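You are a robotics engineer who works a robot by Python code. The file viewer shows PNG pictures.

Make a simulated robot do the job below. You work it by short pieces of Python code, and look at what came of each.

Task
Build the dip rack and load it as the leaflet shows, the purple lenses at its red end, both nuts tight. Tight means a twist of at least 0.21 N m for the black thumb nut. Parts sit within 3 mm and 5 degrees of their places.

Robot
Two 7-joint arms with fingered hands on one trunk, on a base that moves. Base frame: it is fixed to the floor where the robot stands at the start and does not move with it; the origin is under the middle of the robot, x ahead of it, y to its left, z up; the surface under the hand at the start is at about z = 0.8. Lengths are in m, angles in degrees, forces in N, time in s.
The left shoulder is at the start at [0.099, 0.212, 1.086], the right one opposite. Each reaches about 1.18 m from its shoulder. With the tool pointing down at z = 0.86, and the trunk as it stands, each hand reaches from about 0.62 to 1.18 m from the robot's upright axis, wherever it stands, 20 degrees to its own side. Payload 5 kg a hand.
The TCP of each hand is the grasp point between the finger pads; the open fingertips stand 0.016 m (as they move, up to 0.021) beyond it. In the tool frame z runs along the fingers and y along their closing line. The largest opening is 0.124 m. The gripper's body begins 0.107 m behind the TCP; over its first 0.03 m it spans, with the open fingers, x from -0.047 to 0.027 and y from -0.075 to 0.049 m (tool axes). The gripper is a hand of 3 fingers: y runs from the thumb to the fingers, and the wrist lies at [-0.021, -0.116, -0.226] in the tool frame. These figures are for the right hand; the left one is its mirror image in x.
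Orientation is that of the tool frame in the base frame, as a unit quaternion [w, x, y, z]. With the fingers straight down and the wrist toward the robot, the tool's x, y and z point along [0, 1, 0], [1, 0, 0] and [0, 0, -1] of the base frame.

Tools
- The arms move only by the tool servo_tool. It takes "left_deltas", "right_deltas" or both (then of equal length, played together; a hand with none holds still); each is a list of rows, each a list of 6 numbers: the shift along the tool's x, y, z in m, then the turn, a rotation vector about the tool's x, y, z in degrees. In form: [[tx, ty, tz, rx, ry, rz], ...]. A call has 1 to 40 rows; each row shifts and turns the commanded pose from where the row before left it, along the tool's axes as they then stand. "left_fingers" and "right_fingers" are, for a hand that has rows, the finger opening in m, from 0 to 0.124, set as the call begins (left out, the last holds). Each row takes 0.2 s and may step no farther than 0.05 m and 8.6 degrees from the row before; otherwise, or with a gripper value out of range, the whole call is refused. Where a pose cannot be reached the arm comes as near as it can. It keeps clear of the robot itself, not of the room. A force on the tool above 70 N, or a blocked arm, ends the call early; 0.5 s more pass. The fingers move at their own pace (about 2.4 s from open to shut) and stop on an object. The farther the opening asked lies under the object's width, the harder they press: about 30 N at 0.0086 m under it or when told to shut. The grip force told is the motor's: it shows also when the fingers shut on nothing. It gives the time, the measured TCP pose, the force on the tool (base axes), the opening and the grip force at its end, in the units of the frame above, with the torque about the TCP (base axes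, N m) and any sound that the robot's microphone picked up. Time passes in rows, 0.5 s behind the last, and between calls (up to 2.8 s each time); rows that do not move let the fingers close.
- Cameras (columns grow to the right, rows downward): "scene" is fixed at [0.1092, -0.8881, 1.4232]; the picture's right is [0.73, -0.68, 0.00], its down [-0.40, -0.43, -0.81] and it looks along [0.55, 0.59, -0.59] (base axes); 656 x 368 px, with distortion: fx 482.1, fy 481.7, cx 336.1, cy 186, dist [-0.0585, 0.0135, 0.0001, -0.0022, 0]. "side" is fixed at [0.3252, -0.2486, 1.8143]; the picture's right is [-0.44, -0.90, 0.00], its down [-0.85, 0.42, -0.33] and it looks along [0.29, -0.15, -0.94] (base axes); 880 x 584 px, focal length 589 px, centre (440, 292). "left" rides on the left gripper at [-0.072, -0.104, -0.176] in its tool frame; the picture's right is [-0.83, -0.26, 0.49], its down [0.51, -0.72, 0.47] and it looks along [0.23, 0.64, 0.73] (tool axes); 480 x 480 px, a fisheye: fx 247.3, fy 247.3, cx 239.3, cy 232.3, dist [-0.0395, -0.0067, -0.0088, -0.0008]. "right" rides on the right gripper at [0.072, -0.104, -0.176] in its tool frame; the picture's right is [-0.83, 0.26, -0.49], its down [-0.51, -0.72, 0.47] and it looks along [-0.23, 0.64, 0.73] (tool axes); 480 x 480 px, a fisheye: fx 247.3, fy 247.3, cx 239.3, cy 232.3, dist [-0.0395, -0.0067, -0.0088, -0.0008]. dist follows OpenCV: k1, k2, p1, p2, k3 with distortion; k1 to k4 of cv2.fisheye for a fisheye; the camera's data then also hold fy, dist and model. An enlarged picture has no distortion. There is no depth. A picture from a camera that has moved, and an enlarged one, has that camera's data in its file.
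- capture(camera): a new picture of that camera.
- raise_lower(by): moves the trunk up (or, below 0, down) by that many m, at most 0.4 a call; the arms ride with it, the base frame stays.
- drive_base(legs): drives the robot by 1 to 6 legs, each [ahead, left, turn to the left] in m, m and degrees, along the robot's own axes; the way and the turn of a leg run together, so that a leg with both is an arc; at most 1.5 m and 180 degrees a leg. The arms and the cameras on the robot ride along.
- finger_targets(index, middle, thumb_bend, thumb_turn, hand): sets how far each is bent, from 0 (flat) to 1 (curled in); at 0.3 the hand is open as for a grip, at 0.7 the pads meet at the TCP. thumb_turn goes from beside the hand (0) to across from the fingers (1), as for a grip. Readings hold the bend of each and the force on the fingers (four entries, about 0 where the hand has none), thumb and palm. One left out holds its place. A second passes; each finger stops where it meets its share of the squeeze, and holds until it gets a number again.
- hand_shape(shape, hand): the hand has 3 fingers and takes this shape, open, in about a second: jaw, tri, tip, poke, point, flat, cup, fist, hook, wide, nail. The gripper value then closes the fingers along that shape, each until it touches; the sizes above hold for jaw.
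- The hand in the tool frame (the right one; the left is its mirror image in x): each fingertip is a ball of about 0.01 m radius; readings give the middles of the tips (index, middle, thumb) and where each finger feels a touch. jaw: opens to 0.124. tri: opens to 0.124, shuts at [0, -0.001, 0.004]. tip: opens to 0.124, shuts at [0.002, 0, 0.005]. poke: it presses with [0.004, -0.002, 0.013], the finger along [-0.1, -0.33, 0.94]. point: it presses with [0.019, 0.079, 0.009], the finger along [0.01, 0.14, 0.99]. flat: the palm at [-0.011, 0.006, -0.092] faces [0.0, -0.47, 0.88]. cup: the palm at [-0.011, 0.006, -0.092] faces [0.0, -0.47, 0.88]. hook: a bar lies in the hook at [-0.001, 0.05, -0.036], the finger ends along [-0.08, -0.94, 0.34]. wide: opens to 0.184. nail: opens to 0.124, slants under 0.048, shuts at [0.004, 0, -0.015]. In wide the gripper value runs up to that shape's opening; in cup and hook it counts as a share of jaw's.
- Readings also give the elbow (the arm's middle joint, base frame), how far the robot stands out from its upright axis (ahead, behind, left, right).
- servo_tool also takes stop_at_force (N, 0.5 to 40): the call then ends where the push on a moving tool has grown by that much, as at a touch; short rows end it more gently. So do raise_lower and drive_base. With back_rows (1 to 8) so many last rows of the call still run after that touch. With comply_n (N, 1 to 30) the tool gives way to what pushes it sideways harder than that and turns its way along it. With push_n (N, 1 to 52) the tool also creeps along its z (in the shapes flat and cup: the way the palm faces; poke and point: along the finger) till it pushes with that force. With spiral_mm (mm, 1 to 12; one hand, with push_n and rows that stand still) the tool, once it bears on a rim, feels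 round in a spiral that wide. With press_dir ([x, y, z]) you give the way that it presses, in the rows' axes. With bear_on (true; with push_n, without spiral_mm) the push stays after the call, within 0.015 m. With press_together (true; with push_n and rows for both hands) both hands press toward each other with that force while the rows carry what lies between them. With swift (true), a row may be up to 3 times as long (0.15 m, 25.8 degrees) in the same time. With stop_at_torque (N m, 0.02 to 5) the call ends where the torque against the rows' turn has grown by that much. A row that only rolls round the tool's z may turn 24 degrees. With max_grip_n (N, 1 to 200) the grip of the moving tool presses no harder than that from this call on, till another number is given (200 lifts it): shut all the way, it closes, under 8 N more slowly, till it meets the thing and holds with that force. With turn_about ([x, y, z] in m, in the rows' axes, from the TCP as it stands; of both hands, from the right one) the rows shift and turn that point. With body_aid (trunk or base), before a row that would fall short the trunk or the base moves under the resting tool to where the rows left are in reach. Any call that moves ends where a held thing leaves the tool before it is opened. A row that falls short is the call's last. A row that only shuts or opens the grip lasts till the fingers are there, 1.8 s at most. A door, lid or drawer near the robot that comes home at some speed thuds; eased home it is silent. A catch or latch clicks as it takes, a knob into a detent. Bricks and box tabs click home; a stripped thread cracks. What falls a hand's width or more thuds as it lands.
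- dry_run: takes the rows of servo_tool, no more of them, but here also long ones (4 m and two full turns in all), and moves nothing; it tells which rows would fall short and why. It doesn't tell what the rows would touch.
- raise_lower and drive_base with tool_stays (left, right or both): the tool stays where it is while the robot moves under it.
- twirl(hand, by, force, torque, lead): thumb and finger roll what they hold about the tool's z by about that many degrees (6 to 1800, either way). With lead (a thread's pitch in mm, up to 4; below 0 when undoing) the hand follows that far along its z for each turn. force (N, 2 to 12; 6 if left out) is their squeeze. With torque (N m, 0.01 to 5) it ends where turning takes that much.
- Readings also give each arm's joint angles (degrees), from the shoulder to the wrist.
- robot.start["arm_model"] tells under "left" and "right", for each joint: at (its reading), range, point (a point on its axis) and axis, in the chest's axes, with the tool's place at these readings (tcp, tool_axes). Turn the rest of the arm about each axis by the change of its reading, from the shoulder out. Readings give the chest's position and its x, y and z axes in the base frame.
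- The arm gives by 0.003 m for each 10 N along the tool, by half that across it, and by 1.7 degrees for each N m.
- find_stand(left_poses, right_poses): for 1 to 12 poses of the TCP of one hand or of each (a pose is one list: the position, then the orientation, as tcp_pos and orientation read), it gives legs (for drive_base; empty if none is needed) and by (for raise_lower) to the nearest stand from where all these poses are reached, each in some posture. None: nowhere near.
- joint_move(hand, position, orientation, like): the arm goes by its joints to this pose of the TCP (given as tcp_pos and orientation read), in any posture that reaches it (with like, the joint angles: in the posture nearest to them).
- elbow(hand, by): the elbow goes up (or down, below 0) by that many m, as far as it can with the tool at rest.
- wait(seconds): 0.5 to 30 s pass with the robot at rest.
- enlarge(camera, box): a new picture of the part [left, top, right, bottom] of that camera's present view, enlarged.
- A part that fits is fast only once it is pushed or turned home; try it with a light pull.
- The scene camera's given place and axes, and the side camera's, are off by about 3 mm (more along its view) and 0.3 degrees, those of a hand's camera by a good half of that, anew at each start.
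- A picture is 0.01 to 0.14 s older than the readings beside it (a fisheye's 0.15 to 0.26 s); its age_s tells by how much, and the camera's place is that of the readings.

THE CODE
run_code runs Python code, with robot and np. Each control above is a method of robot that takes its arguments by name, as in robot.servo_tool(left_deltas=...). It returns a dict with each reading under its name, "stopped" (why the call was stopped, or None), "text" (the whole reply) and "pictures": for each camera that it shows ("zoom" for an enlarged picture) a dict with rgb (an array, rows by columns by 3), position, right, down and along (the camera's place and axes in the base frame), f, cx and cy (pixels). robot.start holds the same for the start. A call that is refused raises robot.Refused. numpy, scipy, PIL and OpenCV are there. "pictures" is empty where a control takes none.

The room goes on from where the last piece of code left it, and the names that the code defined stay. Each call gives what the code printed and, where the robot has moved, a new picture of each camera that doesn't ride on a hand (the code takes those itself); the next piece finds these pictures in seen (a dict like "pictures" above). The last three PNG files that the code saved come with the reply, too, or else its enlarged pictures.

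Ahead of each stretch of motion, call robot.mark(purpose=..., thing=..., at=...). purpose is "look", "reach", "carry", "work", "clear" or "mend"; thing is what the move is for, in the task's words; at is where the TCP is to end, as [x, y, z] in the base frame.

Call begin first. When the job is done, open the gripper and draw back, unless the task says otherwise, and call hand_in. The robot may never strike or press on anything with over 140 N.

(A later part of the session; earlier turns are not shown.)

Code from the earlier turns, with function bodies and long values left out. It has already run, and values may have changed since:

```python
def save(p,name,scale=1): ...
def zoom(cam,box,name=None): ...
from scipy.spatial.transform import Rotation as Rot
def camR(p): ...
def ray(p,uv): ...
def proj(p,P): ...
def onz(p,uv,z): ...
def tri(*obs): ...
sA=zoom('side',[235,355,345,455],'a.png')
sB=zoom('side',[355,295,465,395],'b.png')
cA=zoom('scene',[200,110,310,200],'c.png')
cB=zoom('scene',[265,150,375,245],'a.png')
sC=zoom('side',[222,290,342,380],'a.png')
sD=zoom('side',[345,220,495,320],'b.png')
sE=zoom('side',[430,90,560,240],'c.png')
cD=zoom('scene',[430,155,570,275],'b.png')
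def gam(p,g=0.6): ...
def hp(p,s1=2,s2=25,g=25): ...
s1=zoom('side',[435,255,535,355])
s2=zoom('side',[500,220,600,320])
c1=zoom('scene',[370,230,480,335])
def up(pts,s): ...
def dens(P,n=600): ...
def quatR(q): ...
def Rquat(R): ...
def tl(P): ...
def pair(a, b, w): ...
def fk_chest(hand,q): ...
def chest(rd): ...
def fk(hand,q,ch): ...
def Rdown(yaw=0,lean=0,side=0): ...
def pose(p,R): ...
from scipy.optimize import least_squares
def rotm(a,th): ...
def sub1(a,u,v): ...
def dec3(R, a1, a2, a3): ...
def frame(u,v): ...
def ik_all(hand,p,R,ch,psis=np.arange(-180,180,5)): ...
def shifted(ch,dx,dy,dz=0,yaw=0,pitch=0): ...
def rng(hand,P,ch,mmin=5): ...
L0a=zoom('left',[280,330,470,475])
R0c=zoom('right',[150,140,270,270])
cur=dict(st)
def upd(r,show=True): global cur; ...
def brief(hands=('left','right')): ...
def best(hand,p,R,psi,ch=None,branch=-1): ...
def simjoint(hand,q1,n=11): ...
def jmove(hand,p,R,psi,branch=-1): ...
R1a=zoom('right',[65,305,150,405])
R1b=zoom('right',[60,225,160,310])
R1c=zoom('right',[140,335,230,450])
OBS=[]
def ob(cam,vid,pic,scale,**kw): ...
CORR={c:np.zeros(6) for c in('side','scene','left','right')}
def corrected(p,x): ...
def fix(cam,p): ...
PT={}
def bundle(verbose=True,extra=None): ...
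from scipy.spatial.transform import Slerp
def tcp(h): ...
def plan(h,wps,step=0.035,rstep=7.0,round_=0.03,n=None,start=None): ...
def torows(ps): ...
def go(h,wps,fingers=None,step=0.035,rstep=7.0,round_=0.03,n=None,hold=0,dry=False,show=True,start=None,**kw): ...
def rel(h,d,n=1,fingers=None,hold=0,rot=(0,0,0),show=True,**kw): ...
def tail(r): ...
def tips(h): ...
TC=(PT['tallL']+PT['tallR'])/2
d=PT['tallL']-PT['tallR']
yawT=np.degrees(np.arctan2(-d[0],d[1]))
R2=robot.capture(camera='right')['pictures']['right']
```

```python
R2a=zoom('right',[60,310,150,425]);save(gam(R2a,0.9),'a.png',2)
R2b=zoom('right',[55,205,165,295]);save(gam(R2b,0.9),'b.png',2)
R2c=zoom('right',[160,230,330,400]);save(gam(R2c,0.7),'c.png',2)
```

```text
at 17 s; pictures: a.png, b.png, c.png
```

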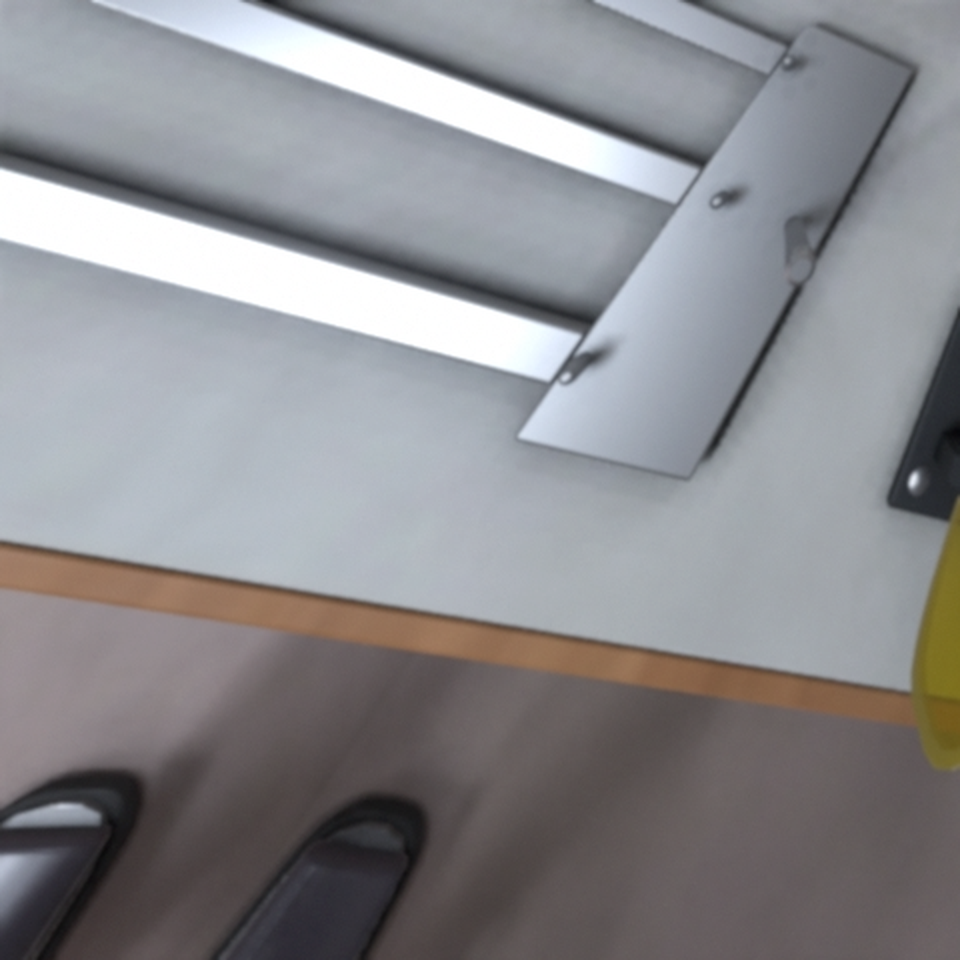

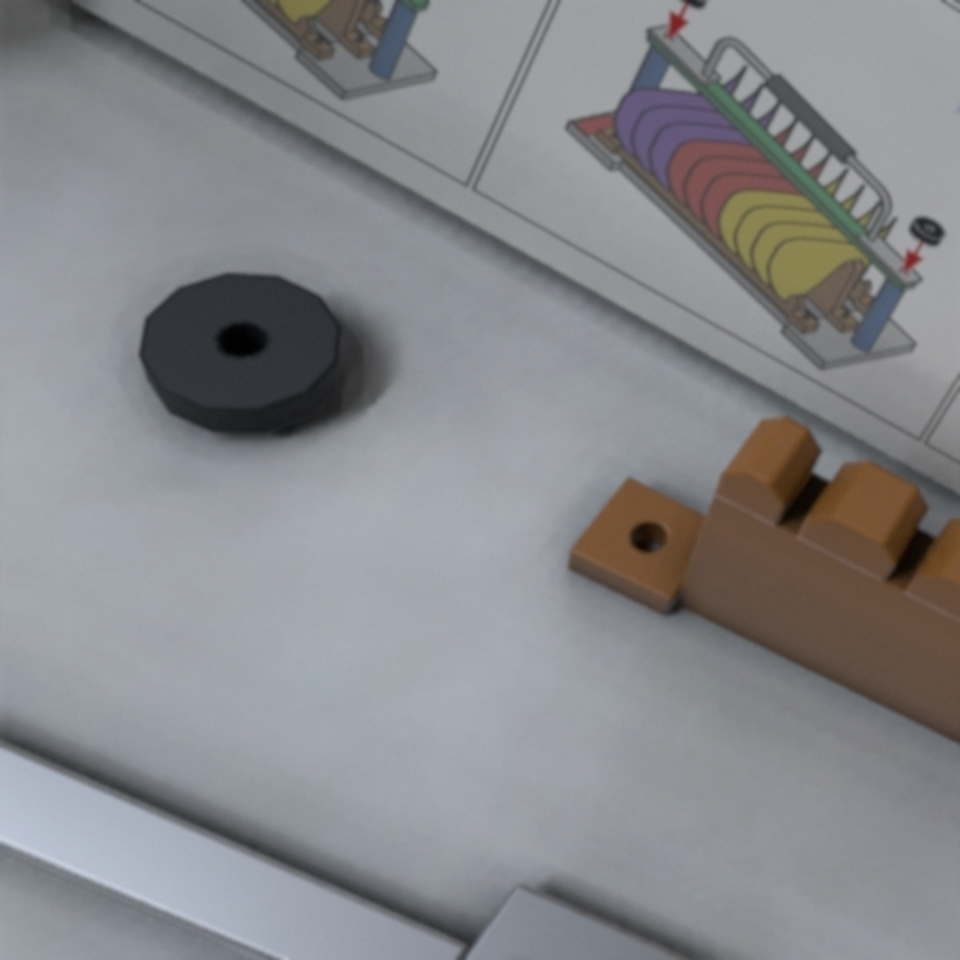

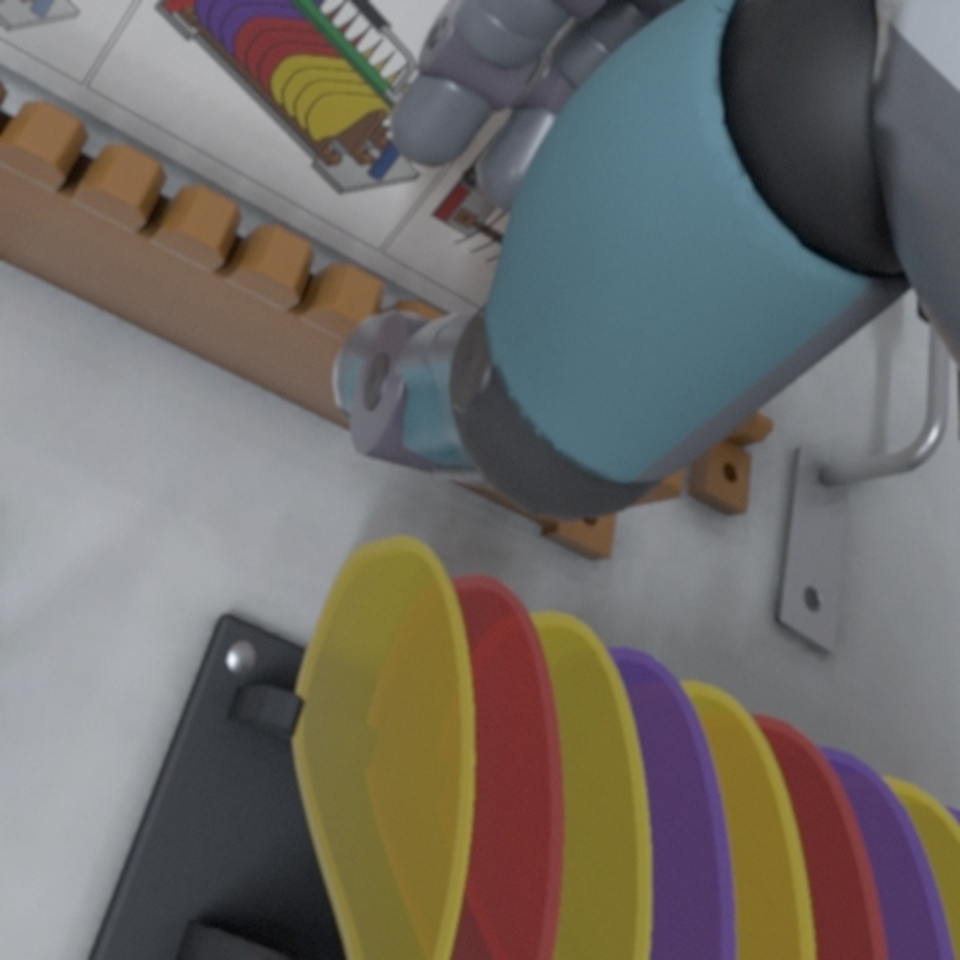

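```python
ob('right','R2',R2a,2,rodR=(799,270),pinRf=(789,62),pinRm=(716,201),pinRn=(566,377),cRni=(517,436),cRno=(689,477),cRfo=(911,69),cRfi=(813,25),scLn=(917,481))
ob('right','R2',R2b,2,nut1=(241,340),tallL=(649,537),cRfi=(521,888))
ob('right','R2',R2c,2,scLf=(240,657),lowRn=(730,472),hdN=(812,599))
def extra(C,P):
    o=[]
    def same(ns,s=0.0002):
        z=np.array([P[n][2] for n in ns if n in P]);o.extend((z-z.mean())/s)
    same(['cLfi','cLfo','cLni','cLno','cRfi','cRfo','cRni','cRno'],0.0003);same(['pinLf','pinLm','pinLn','pinRf','pinRm','pinRn'],0.0003)
    same(['rodL','rodR']);same(['sp1','sp2']);same(['tallL','tallR','lowLn','lowRn']);same(['hdN','hdF']);same(['scLf','scLn','scRf','scRn'],0.0004)
    # rods stand upright on the line of the middle pins
    u=P['pinLm'][:2]-P['pinRm'][:2];n=np.array([u[1],-u[0]])/np.linalg.norm(u)
    o.append(n@(P['rodL'][:2]-P['pinLm'][:2])/0.0003);o.append(n@(P['rodR'][:2]-P['pinRm'][:2])/0.0003)
    return np.array(o)
bundle(extra=extra)
```

```text
side [-1.2  2.8 -1.6] [ 0.05 -0.19 -0.07]
scene [1.1 1.3 1.8] [-0.28 -0.16  0.12]
left [ 0.5 -0.   1.8] [0.04 0.03 0.  ]
right [ 0.7 -0.7 -3.3] [-0.06 -0.05 -0.09]
L0 [ 0.1 -0.   0. ] [0.01 0.01 0.  ]
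R0 [-0.2  0.3 -0. ] [-0.05 -0.04 -0.01]
R1 [0.2 0.2 0.1] [ 0.02  0.02 -0.02]
R2 [ 0.1 -0.7 -0.1] [0.01 0.   0.01]
cLfi [ 0.633  -0.0847  0.8107] [1.5 1.3 2. ]
cLfo [ 0.6337 -0.0354  0.8107] [1.5 1.4 2. ]
cLni [ 0.5114 -0.0832  0.8107] [1.4 1.3 2. ]
cLno [ 0.5115 -0.035   0.8107] [1.4 1.3 2. ]
cRfi [ 0.6328 -0.2882  0.8106] [1.4 1.1 2. ]
cRfo [ 0.6329 -0.3368  0.8107] [1.4 1.1 2. ]
cRni [ 0.5105 -0.2876  0.8107] [1.3 1.  1.9]
cRno [ 0.5107 -0.3361  0.8107] [1.3 1.1 1.9]
hdF [ 0.9862 -0.6111  0.8052] [2.2 1.6 2.1]
hdN [ 0.7086 -0.5904  0.8052] [1.5 1.4 2. ]
lowLn [ 0.7267 -0.0604  0.8112] [1.6 1.3 2. ]
lowRn [ 0.7312 -0.5461  0.8111] [1.5 1.3 2. ]
nut1 [ 0.69   -0.1971  0.8156] [1.5 1.1 2.1]
pinLf [ 0.6172 -0.0657  0.826 ] [1.4 1.3 2. ]
pinLm [ 0.5723 -0.0731  0.826 ] [1.4 1.3 2. ]
pinLn [ 0.5277 -0.0654  0.826 ] [1.4 1.3 2. ]
pinRf [ 0.6162 -0.2907  0.8261] [1.4 1.1 2. ]
pinRm [ 0.5716 -0.2978  0.8261] [1.3 1.  1.9]
pinRn [ 0.5267 -0.2904  0.8261] [1.3 1.  1.9]
rodL [ 0.5723 -0.046   0.9208] [1.4 1.3 1.8]
rodR [ 0.5717 -0.3246  0.9209] [1.3 1.  1.8]
scLf [ 0.6279 -0.4074  0.8081] [1.4 1.1 2. ]
scLn [ 0.5204 -0.4069  0.808 ] [1.3 1.1 2. ]
scRf [ 0.6273 -0.6305  0.8079] [1.5 1.4 2. ]
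scRn [ 0.5197 -0.6302  0.8079] [1.4 1.4 2. ]
sp1 [ 0.6795 -0.055   0.8883] [1.5 1.3 2. ]
sp2 [ 0.6888 -0.1005  0.8883] [1.5 1.2 2. ]
tallL [ 0.6937 -0.2705  0.8112] [1.4 1.1 2. ]
tallR [ 0.6968 -0.4956  0.8112] [1.5 1.3 2. ]
big [('scene', None, 'rodL', array([ 1. , -2.7])), ('left', 'L0', 'cRfi', array([2.6, 0.8])), ('left', 'L0', 'cRfo', array([3.8, 1.3]))] rms 0.6770510012195737
at 17 s; pictures: none, as the robot has not moved
```

```python
TC=(PT['tallL']+PT['tallR'])/2;d=PT['tallL']-PT['tallR'];yawT=np.degrees(np.arctan2(-d[0],d[1]))
r=go('right',[((TC[0],TC[1]+0.003,0.851),Rdown(yawT))],step=0.02)
r=rel('right',(0,0,0),fingers=0.0,hold=1,max_grip_n=25)
tips('right');print(r['text'][-700:])
R3=robot.capture(camera='right')['pictures']['right'];save(R3,'a.png',2)
```

```text
t 18.6 stopped: None | base [-0.0308, -0.218, 0.3] chest [0.0214, -0.2164, 1.2597] 26.2
right [0.6949, -0.381, 0.8524] [0.0, 0.703, 0.711, -0.001] F [-0.6, -0.2, -0.3] M [0.01, -0.02, 0.0] gap 0.0372 grip 0.0 jaw
    q [66.7, 42.8, -49.3, 113.2, 29.8, -81.3, 51.3] elbow [0.2989, -0.7294, 0.9834]
t 20.8 stopped: None | base [-0.0308, -0.218, 0.3] chest [0.021, -0.217, 1.2613] 26.2
right [0.6948, -0.3807, 0.852] [0.001, 0.703, 0.711, 0.0] F [0.3, 0.0, -0.1] M [0.09, -0.03, -0.01] gap 0.0081 grip 24.9 jaw
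    q [66.7, 42.8, -49.3, 113.2, 29.7, -81.2, 51.4] elbow [0.2977, -0.7324, 0.9846]
   >> ['left_mean force: [-0.13, -0.18, 0.12]', 'right_mean force: [0.03, -0.2, -0.13]', 'right_touch: [[0.008, 0.0053, 0.0048], [-0.0151, 0.0048, 0.0046], [0.0001, -0.0074, 0.0029]]']
right tips tool [[0.0083, 0.0116, 0.0041], [-0.0151, 0.011, 0.0059], [0.0014, -0.0146, 0.0032]] 
   base [[0.7063, -0.3723, 0.8479], [0.706, -0.3957, 0.8461], [0.6802, -0.3795, 0.8488]] forces [13.6, 7.4, 0.1, 0.1, 21.0, 0.1]
ght_bend: [0.69, 0.69, 0.66, 1.0]
right_finger forces: [13.6, 7.4, 0.1, 0.1, 21.0, 0.1]
right_fingertips: [[0.0083, 0.0116, 0.0041], [-0.0151, 0.011, 0.0059], [0.0014, -0.0146, 0.0032]]
right_touch: [[0.008, 0.0053, 0.0048], [-0.0151, 0.0048, 0.0046], [0.0001, -0.0074, 0.0029]]
right_joint angles: [66.7, 42.8, -49.3, 113.2, 29.7, -81.2, 51.4]
right_elbow: [0.2977, -0.7324, 0.9846]
right joints allow a turn about the tool's z of: [50.0, -220.0]
trunk travel left (down, up): [-0.445, 0.119]
robot x, y, heading: [-0.0308, -0.218, 0.3]
stands out: [0.915, 0.26, 0.547, 0.61]
chest position: [0.021, -0.217, 1.2613]
chest axes: [[0.8975, 0.0021, -0.441], [-0.0023, 1.0, 0.0], [0.441, 0.001, 0.8975]]
at 21 s; pictures: scene, side, a.png
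```

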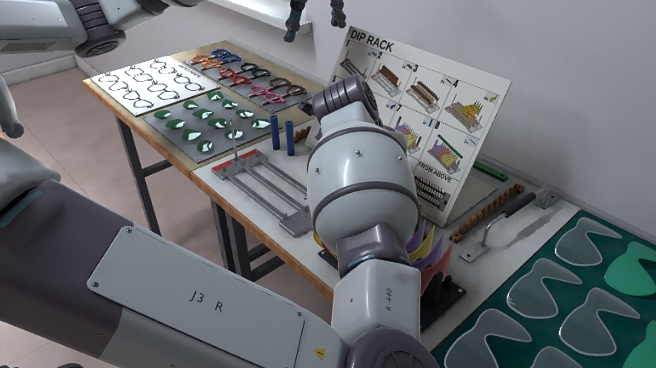

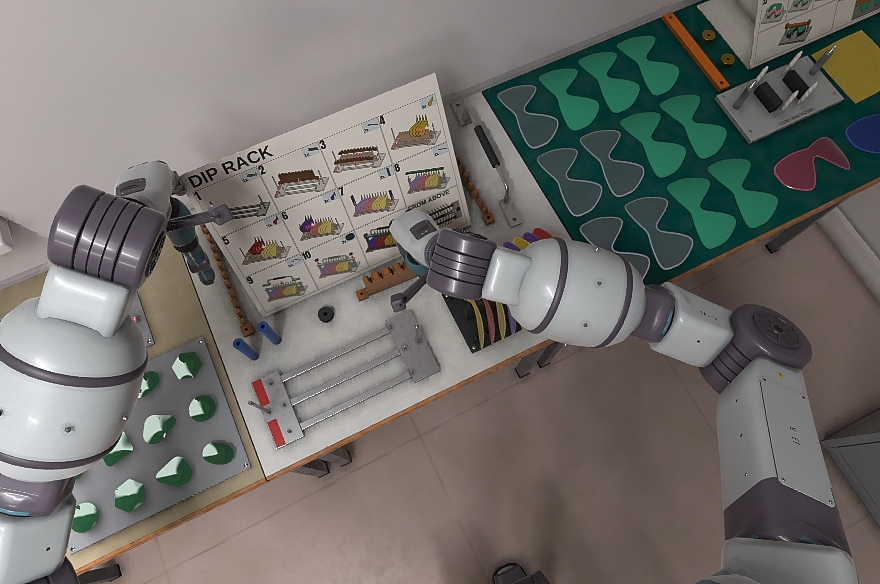

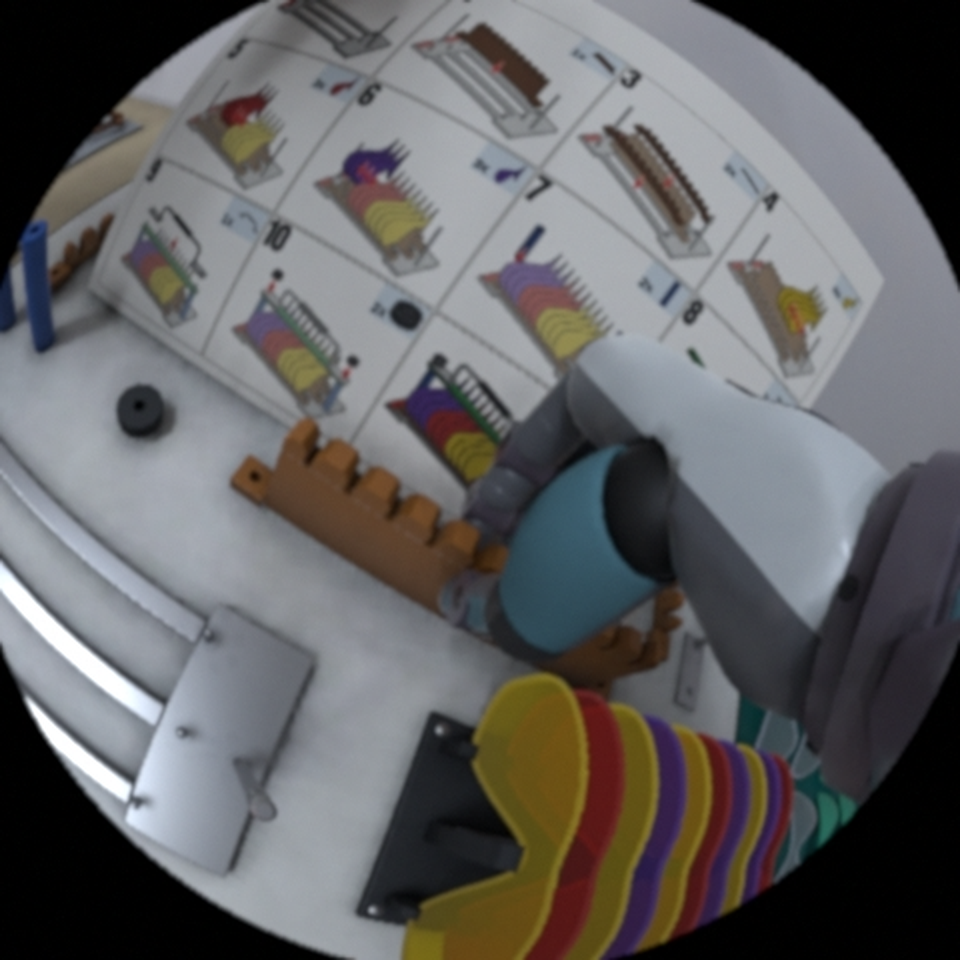

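```python
R3b=zoom('right',[55,180,165,270])
pg,Rg=tcp('right')
PM=(PT['pinLm']+PT['pinRm'])/2;d=PT['pinLm']-PT['pinRm'];yawB=np.degrees(np.arctan2(-d[0],d[1]));print(PM,yawB)
off=pg-TC; off[0]=0.001
tgt=np.array([PM[0]+off[0],PM[1]+off[1],0.886])
robot.mark(purpose='carry',thing='tall comb',at=[tgt[0],tgt[1],0.862])
r=go('right',[((pg[0],pg[1],0.99),Rg),((tgt[0],tgt[1],0.99),Rdown(yawB)),(tgt,Rdown(yawB))],step=0.03,round_=0.035)
tips('right')
R4=robot.capture(camera='right')['pictures']['right'];save(R4,'a.png',2)
s4a=zoom('side',[235,355,345,455],'b.png');s4b=zoom('side',[355,295,465,395],'c.png')
```

```text
[ 0.5719 -0.1855  0.8261] -0.18208163465220417
t 24.8 stopped: None | base [-0.0308, -0.218, 0.3] chest [0.0212, -0.217, 1.2612] 26.2
right [0.5728, -0.183, 0.8833] [0.0, 0.706, 0.708, 0.003] F [-0.9, 0.2, -3.0] M [0.02, 0.0, 0.02] gap 0.0075 grip 24.8 jaw
    q [77.3, 28.3, -68.9, 124.4, 23.6, -101.4, 75.0] elbow [0.3901, -0.623, 0.987]
   >> ['right_touch: [[0.0073, 0.0057, 0.004], [-0.0149, 0.0037, 0.0055], [0.0002, -0.0068, 0.0033]]']
right tips tool [[0.0076, 0.0119, 0.0046], [-0.0151, 0.011, 0.0059], [0.0004, -0.0149, 0.0031]] 
   base [[0.5847, -0.1753, 0.8788], [0.5839, -0.198, 0.8774], [0.5579, -0.1826, 0.8801]] forces [13.0, 8.2, 0.0, 0.1, 21.2, 0.2]
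at 25 s; pictures: scene, side, a.png, b.png, c.png
```

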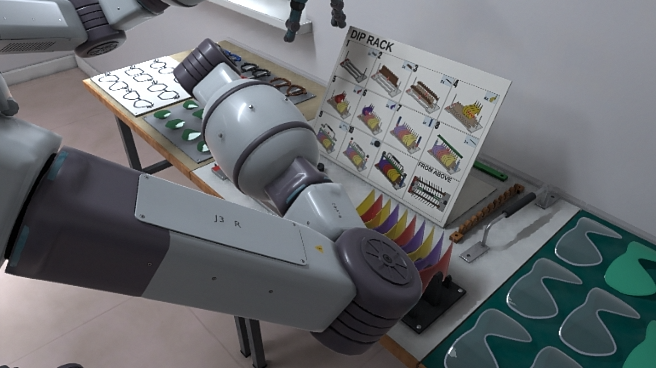

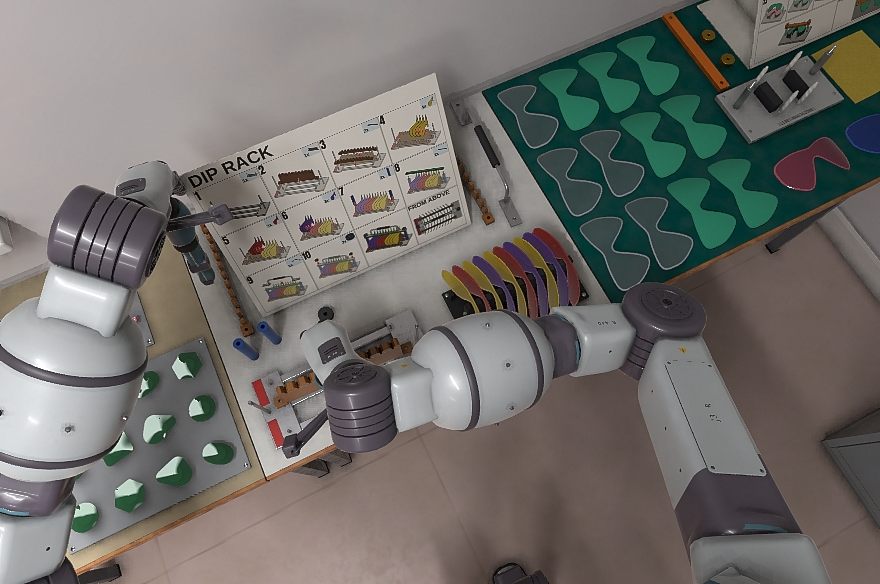

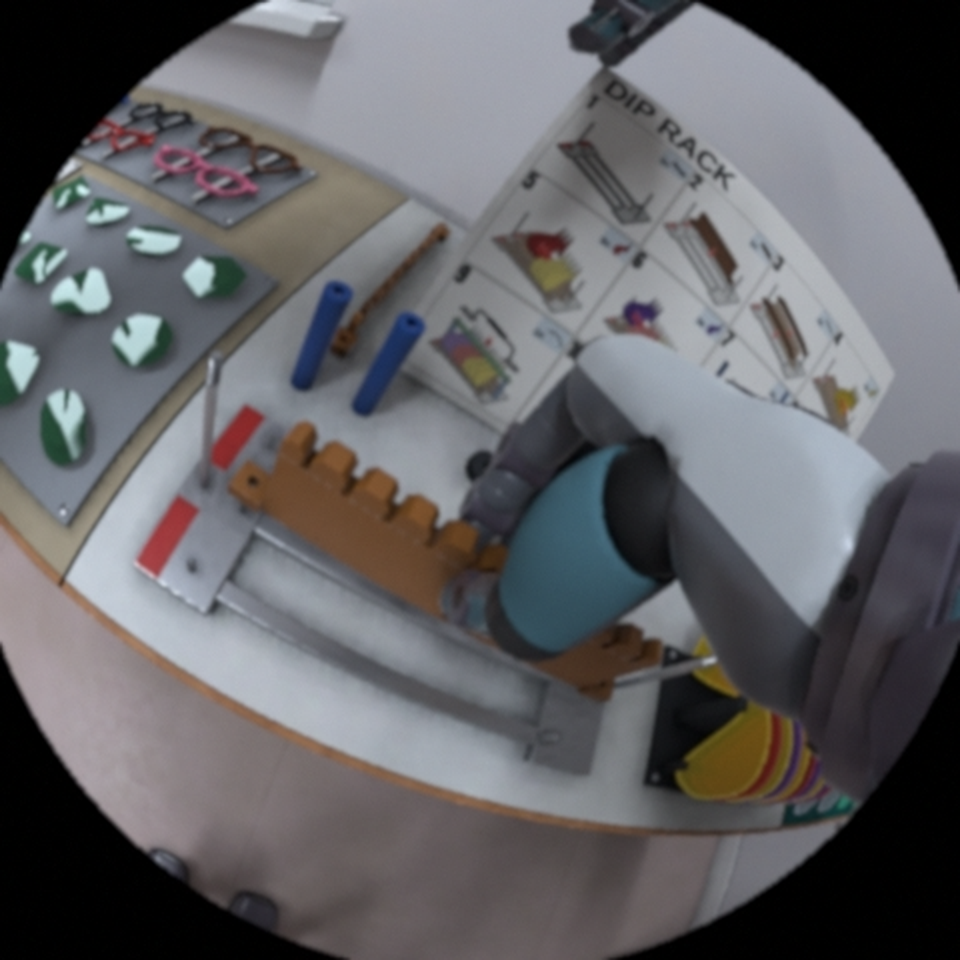

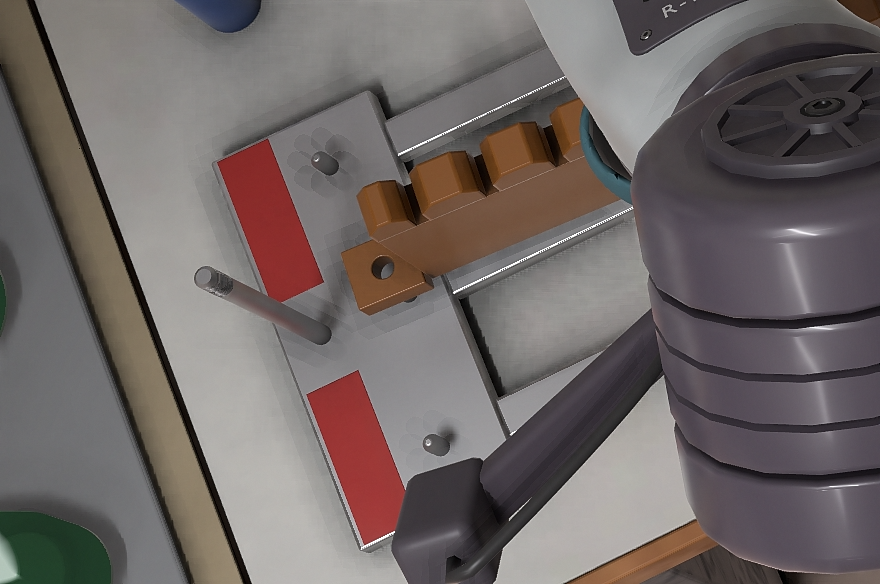

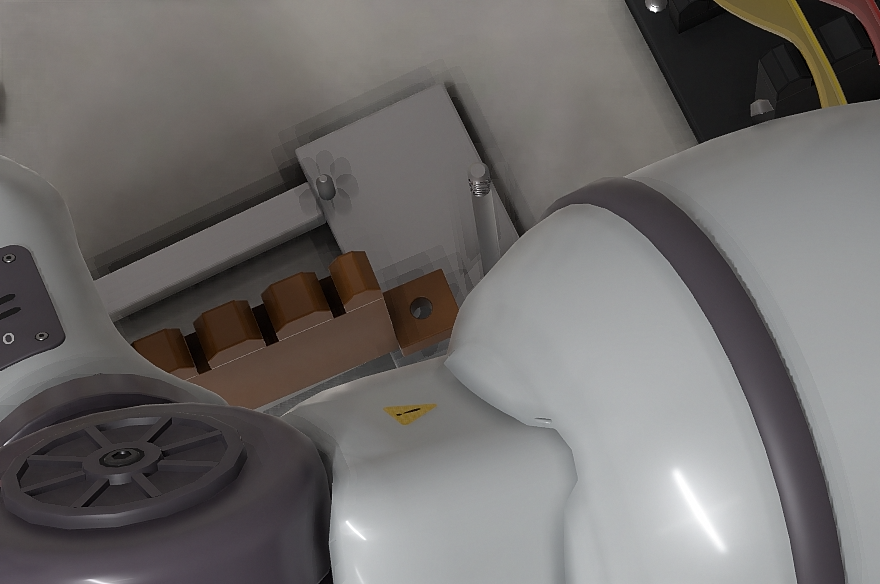

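```python
R4b=zoom('right',[55,180,165,270]);save(gam(R4b,0.9),'a.png',2);save(gam(R3b,0.9),'b.png',2)
R4c=zoom('right',[250,290,380,400]);save(gam(R4c,0.7),'c.png',2)
for z in(0.836,0.842,0.848):
    print(z,onz(fix('side',s4a),(383,266),z)-PT['pinLm'],onz(fix('side',s4b),(421,308),z)-PT['pinRm'])
print(robot.wait(seconds=0.5)['right_contact_force'])
```

```text
0.836 [ 0.0044 -0.0004  0.01  ] [-0.0064 -0.0016  0.0099]
0.842 [ 0.0029 -0.0015  0.016 ] [-0.0079 -0.0013  0.0159]
0.848 [ 0.0013 -0.0025  0.022 ] [-0.0094 -0.001   0.0219]
[-0.1, 0.2, -2.1]
at 25 s; pictures: scene, side, a.png, b.png, c.png
```

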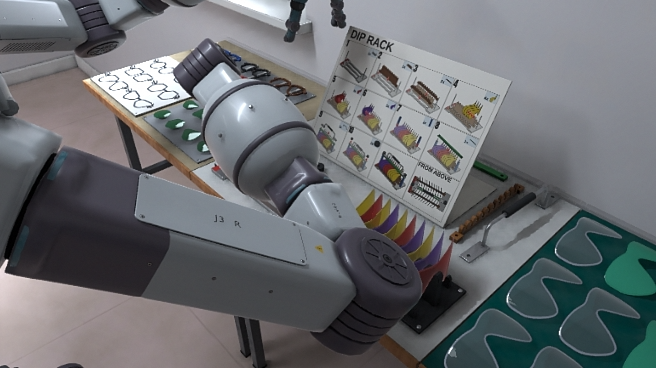

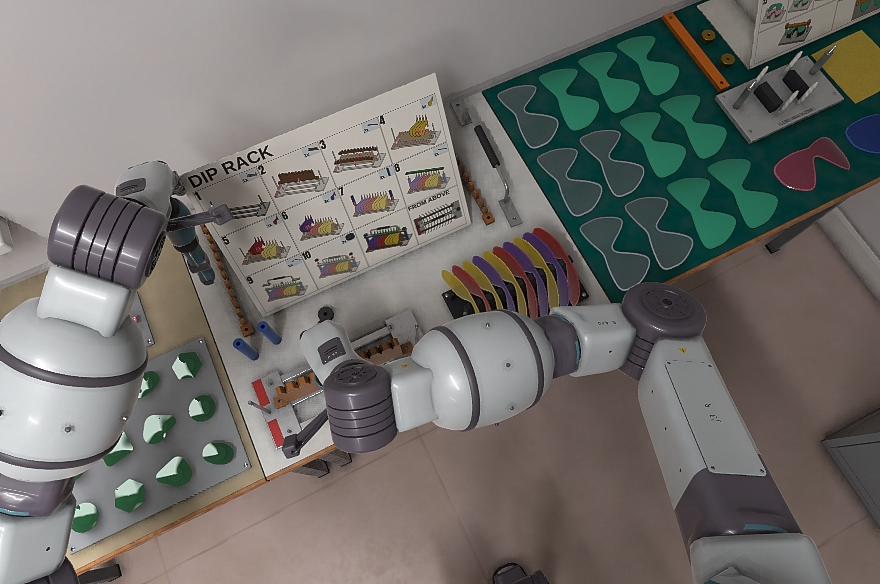

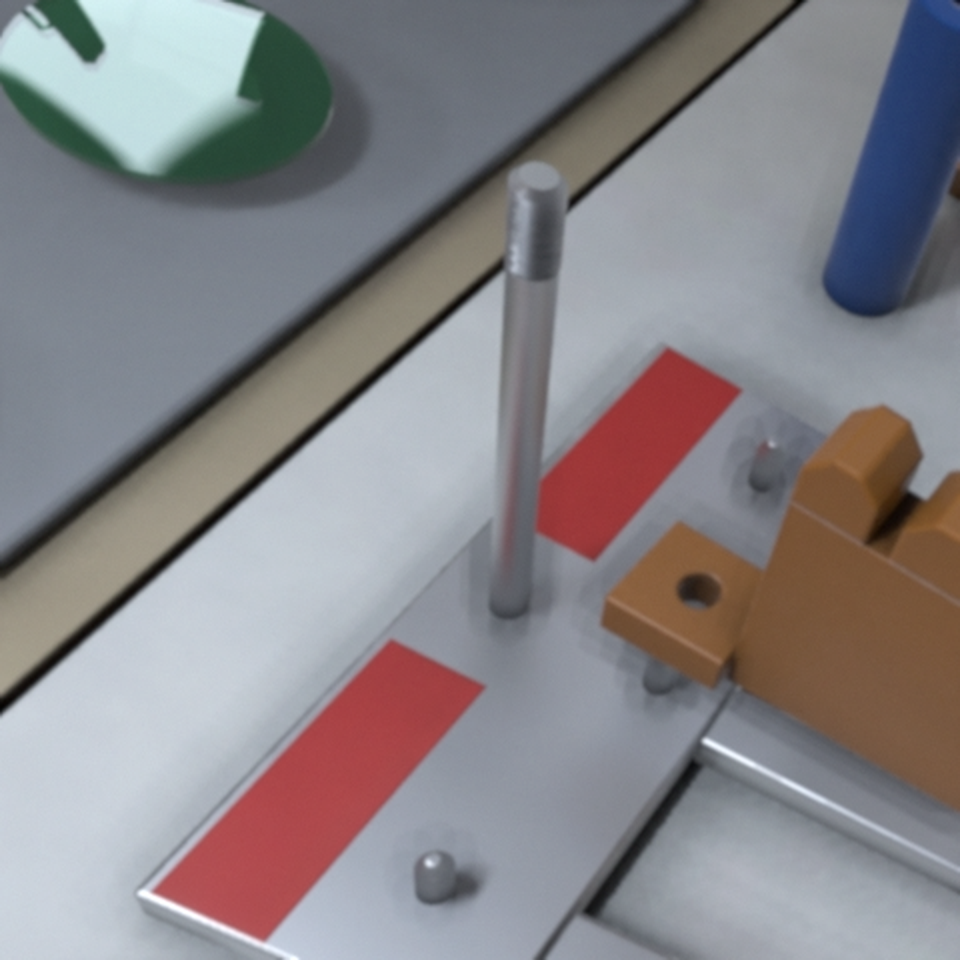

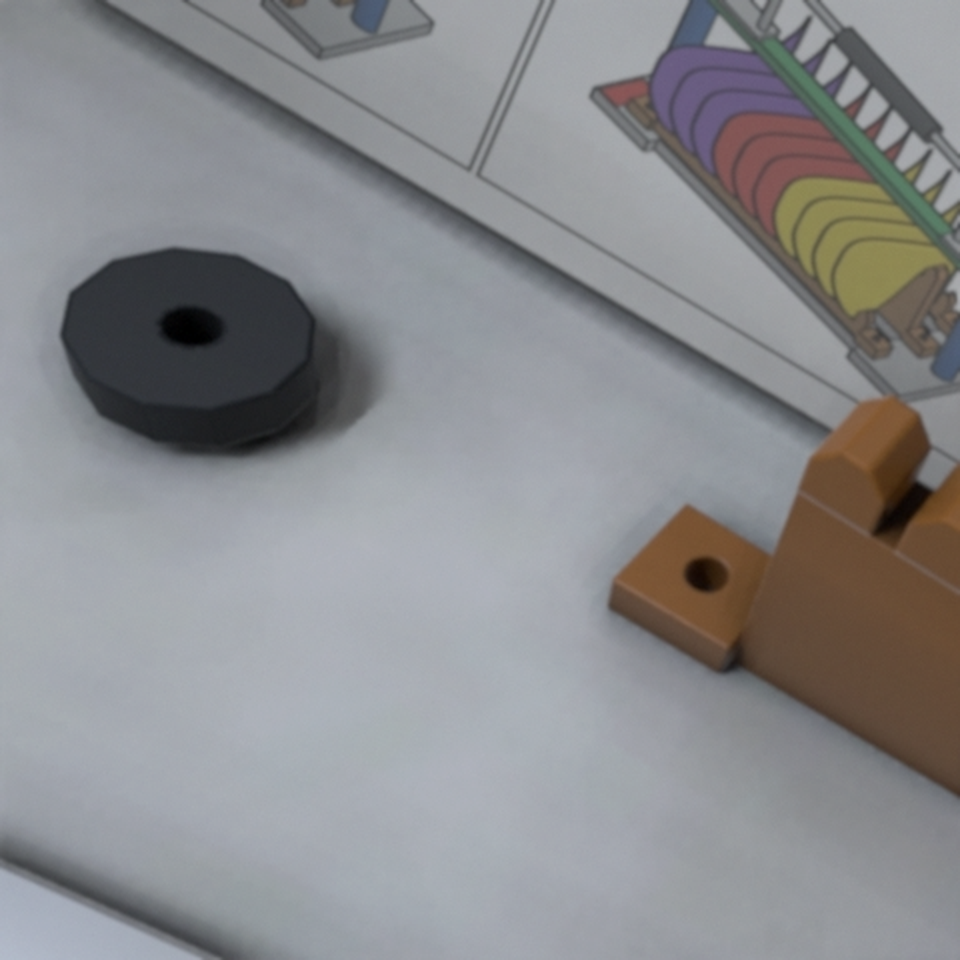

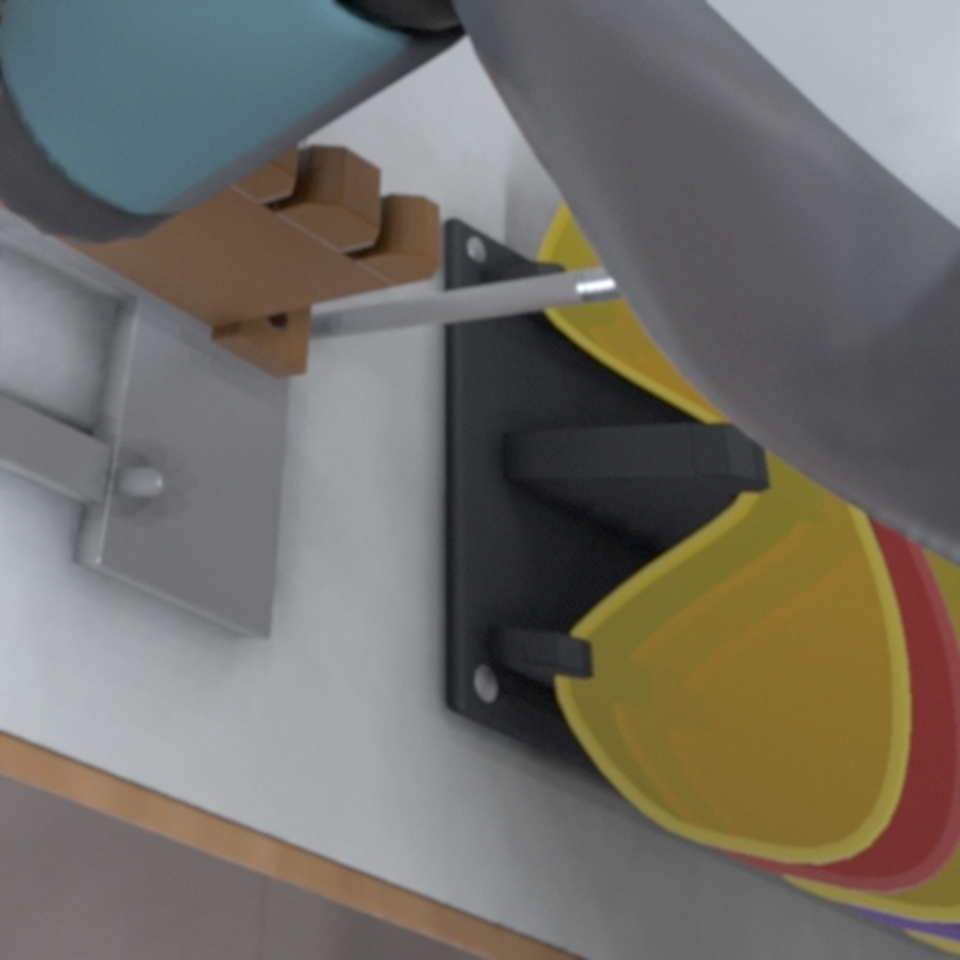

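```python
ob('right','R4',R4b,2,rodL=(539,180),pinLn=(436,857),pinLf=(769,445),cLno=(139,890),cLfo=(665,345))
ob('right','R4',R4c,2,scLf=(476,249),scLn=(485,683),pinRn=(159,482),cRni=(98,566),cRno=(270,637))
ob('right','R3',R3b,2,nut1=(191,326))
bundle(False,extra)
def T2(*o): return tri(*[(fix(c,p),up(uv,s) if s!=1 else uv) for c,p,uv,s in o])
hL=T2(('side',s4a,(383,266),1),('right',R4b,(699,591),2));hR=T2(('side',s4b,(421,308),1),('right',R4c,(277,319),2))
print(hL,hR,np.linalg.norm(hL[0]-hR[0]));print(hL[0]-PT['pinLm'],hR[0]-PT['pinRm'])
print({k:PT[k] for k in('pinLm','pinRm','rodL','rodR','cLno','scLn')})
```

```text
side [-1.3  3.7 -2.8] [ 0.13 -0.18 -0.09]
scene [1.1 2.2 0.1] [-0.28 -0.11  0.05]
left [ 0.4 -0.3  2.6] [ 0.06  0.02 -0.01]
right [ 0.6 -0.7 -3.5] [-0.01  0.07 -0.17]
L0 [ 0.  -0.   0.1] [ 0.01  0.   -0.  ]
R0 [-0.1  0.4 -0. ] [-0.08 -0.03 -0.02]
R1 [0.1 0.  0.3] [0.04 0.02 0.01]
R2 [-0.1 -0.8  0.4] [ 0.03 -0.    0.04]
R3 [-0.3  0.6 -0.2] [-0.04 -0.04 -0.04]
R4 [ 0.7 -0.5 -0.7] [ 0.03  0.08 -0.03]
big [('scene', None, 'rodL', array([ 1.4, -2.8])), ('left', 'L0', 'cRfo', array([3.5, 1.2]))] rms 0.7176350047203662
(array([ 0.5762, -0.0736,  0.8391]), [np.float64(0.35), np.float64(0.35)]) (array([ 0.5629, -0.2992,  0.8442]), [np.float64(0.5), np.float64(0.5)]) 0.22605683384865638
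[ 0.0032 -0.0009  0.0151] [-0.0094 -0.0012  0.02  ]
{'pinLm': array([ 0.573 , -0.0727,  0.8241]), 'pinRm': array([ 0.5723, -0.298 ,  0.8242]), 'rodL': array([ 0.5729, -0.0457,  0.9194]), 'rodR': array([ 0.5723, -0.3248,  0.9195]), 'cLno': array([ 0.5121, -0.0344,  0.809 ]), 'scLn': array([ 0.521 , -0.4076,  0.8063])}
at 25 s; pictures: none, as the robot has not moved
```

```python
a=T2(('side',s4a,(370,237),1),('right',R4b,(796,504),2));b=T2(('side',s4b,(383,291),1),('right',R4c,(396,284),2));print(a,b)
# the same corner when it stood on the table
print(T2(('side',sD,(122,390),1),('right',R2b,(715,497),2),('right',R3b,(801,493),2)),PT['tallL'])
# lug corners now
print(T2(('side',s4a,(342,253),1),('right',R4b,(679,522),2)),T2(('side',s4a,(362,304),1),('right',R4b,(607,600),2)))
print(T2(('side',s4b,(460,318),1),('right',R4c,(306,371),2)))
```

```text
(array([ 0.5737, -0.0822,  0.882 ]), [np.float64(1.04), np.float64(1.04)]) (array([ 0.5609, -0.2894,  0.8885]), [np.float64(0.46), np.float64(0.46)])
(array([ 0.6869, -0.2818,  0.8632]), [np.float64(1.6), np.float64(2.32), np.float64(1.96)]) [ 0.6948 -0.2707  0.81  ]
(array([ 0.5842, -0.065 ,  0.8412]), [np.float64(0.29), np.float64(0.29)]) (array([ 0.57  , -0.0632,  0.8343]), [np.float64(0.73), np.float64(0.73)])
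(array([ 0.5551, -0.3081,  0.8447]), [np.float64(0.51), np.float64(0.51)])
at 25 s; pictures: none, as the robot has not moved
```

```python
def eul(x=0,y=0,z=0): return Rot.from_euler('xyz',[x,y,z],degrees=True).as_matrix()
def correct(h,pivot,new,Rc,n=3,**kw):
    p,R=tcp(h);return go(h,[(np.array(new)+Rc@(p-np.array(pivot)),Rc@R)],n=n,**kw)
mid=(hL[0]+hR[0])/2;PM=(PT['pinLm']+PT['pinRm'])/2
r=correct('right',mid,(PM[0],PM[1],0.839),eul(1.4,-5,3.2))
R5b=zoom('right',[55,180,165,270]);save(gam(R5b,0.9),'a.png',2)
R5c=zoom('right',[250,290,380,400])
s5a=zoom('side',[235,355,345,455],'b.png');s5b=zoom('side',[355,295,465,395],'c.png')
```

```text
t 26.4 stopped: None | base [-0.0308, -0.2179, 0.3] chest [0.0223, -0.215, 1.259] 26.2
right [0.572, -0.1822, 0.8821] [0.024, 0.684, 0.728, 0.04] F [-0.6, 0.4, -1.2] M [0.03, 0.0, 0.01] gap 0.0075 grip 24.6 jaw
    q [76.8, 30.8, -70.9, 127.0, 18.7, -96.4, 74.4] elbow [0.3764, -0.6436, 0.988]
   >> ['right_touch: [[0.0077, 0.0054, 0.0038], [-0.0154, 0.0039, 0.0045], [-0.0014, -0.0069, 0.0032]]']
at 26 s; pictures: scene, side, a.png, b.png, c.png
```

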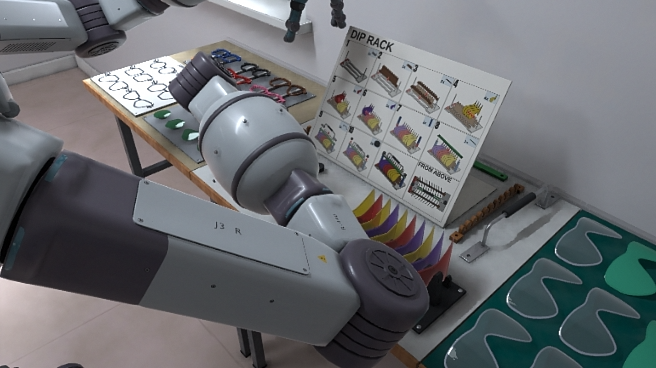

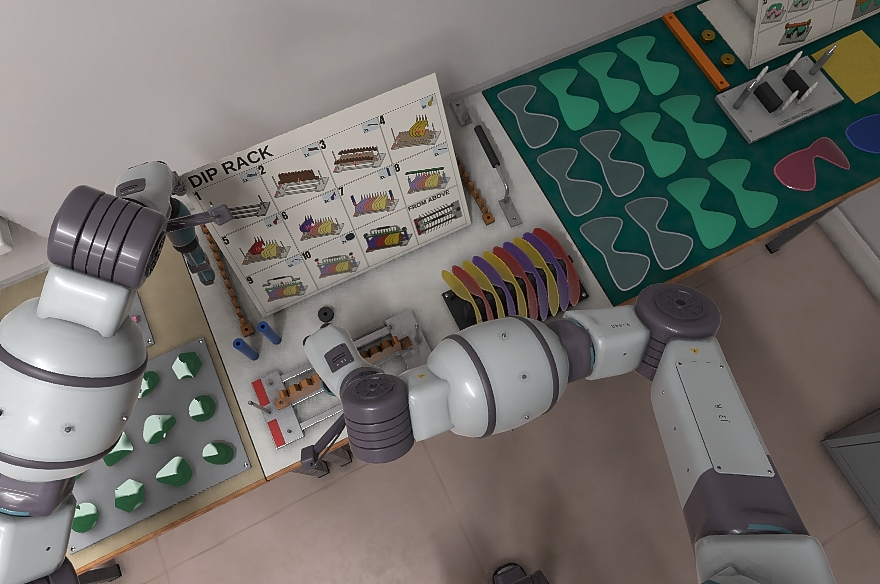

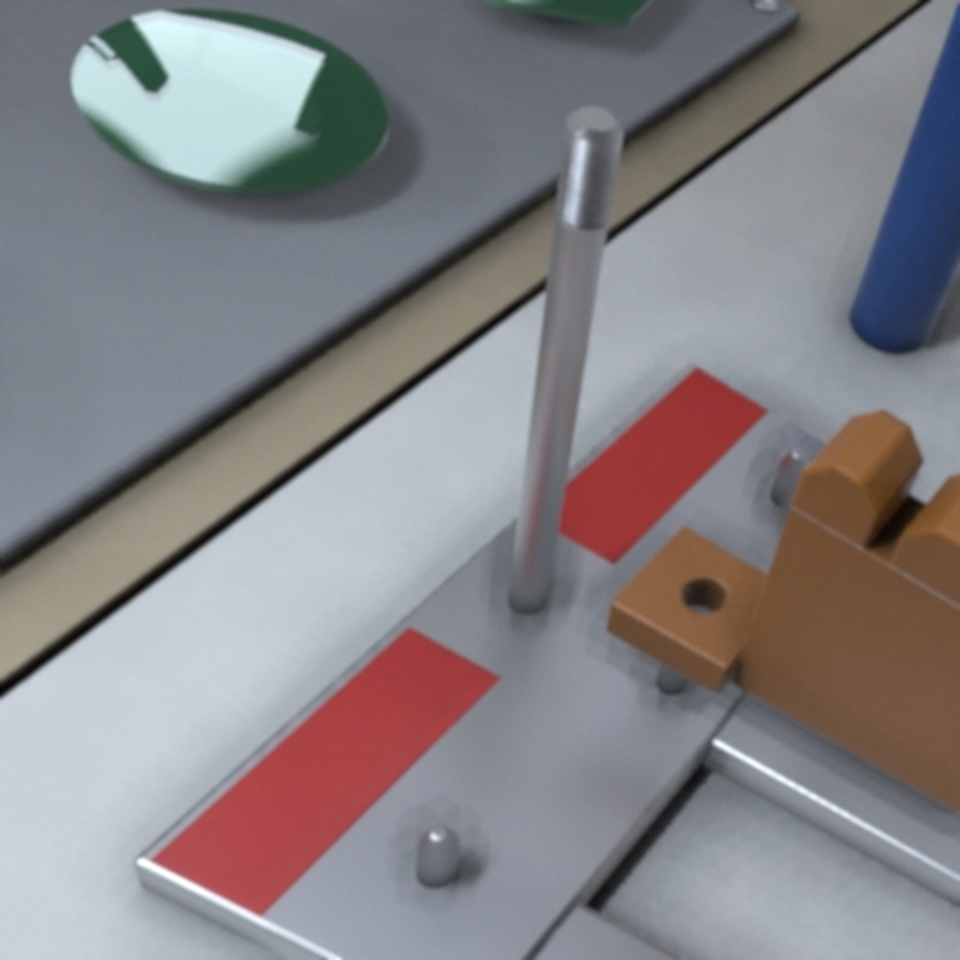

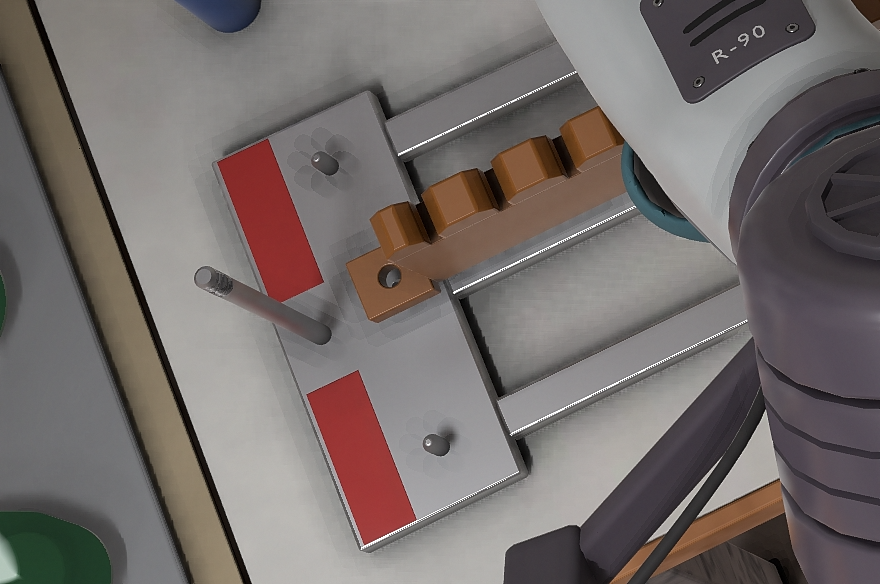

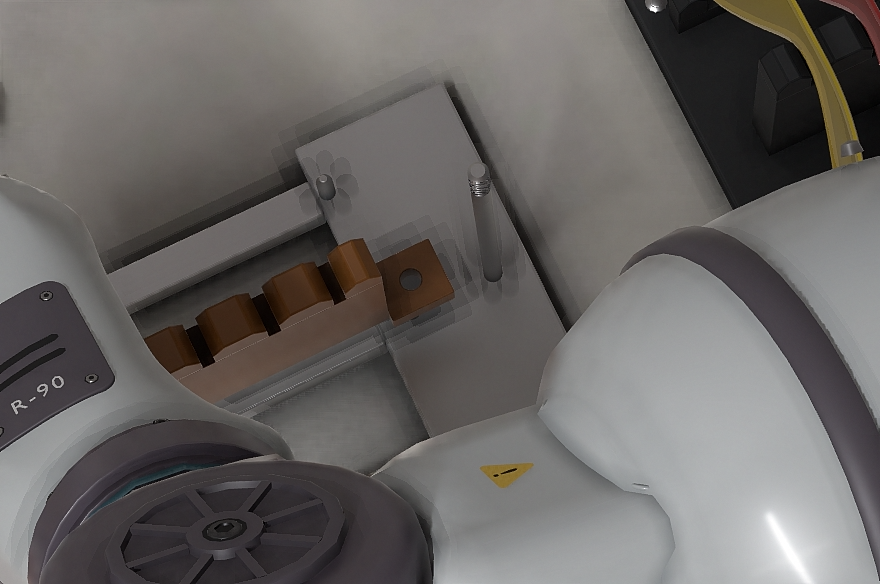

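```python
save(gam(R5c,0.7),'a.png',2)
ob('right','R5',R5b,2,rodL=(593,123),pinLn=(437,833),pinLf=(793,454),cLno=(139,859))
hL=T2(('side',s5a,(389,276),1),('right',R5b,(704,595),2));print(hL,hL[0]-PT['pinLm'])
for z in(0.838,0.841,0.844): print(z,onz(fix('side',s5b),(411,280),z)-PT['pinRm'])
print((proj(fix('right',R5b),[PT['rodL'],PT['pinLn'],PT['pinLf']])+.5)*2)
```

```text
(array([ 0.5728, -0.0741,  0.839 ]), [np.float64(0.37), np.float64(0.37)]) [-0.0002 -0.0014  0.0149]
0.838 [ 0.0016 -0.0024  0.0138]
0.841 [ 0.0008 -0.0022  0.0168]
0.844 [ 0.     -0.0021  0.0198]
[[602.6487 119.2198]
 [441.5844 823.5619]
 [797.2775 453.2835]]
at 26 s; pictures: a.png
```

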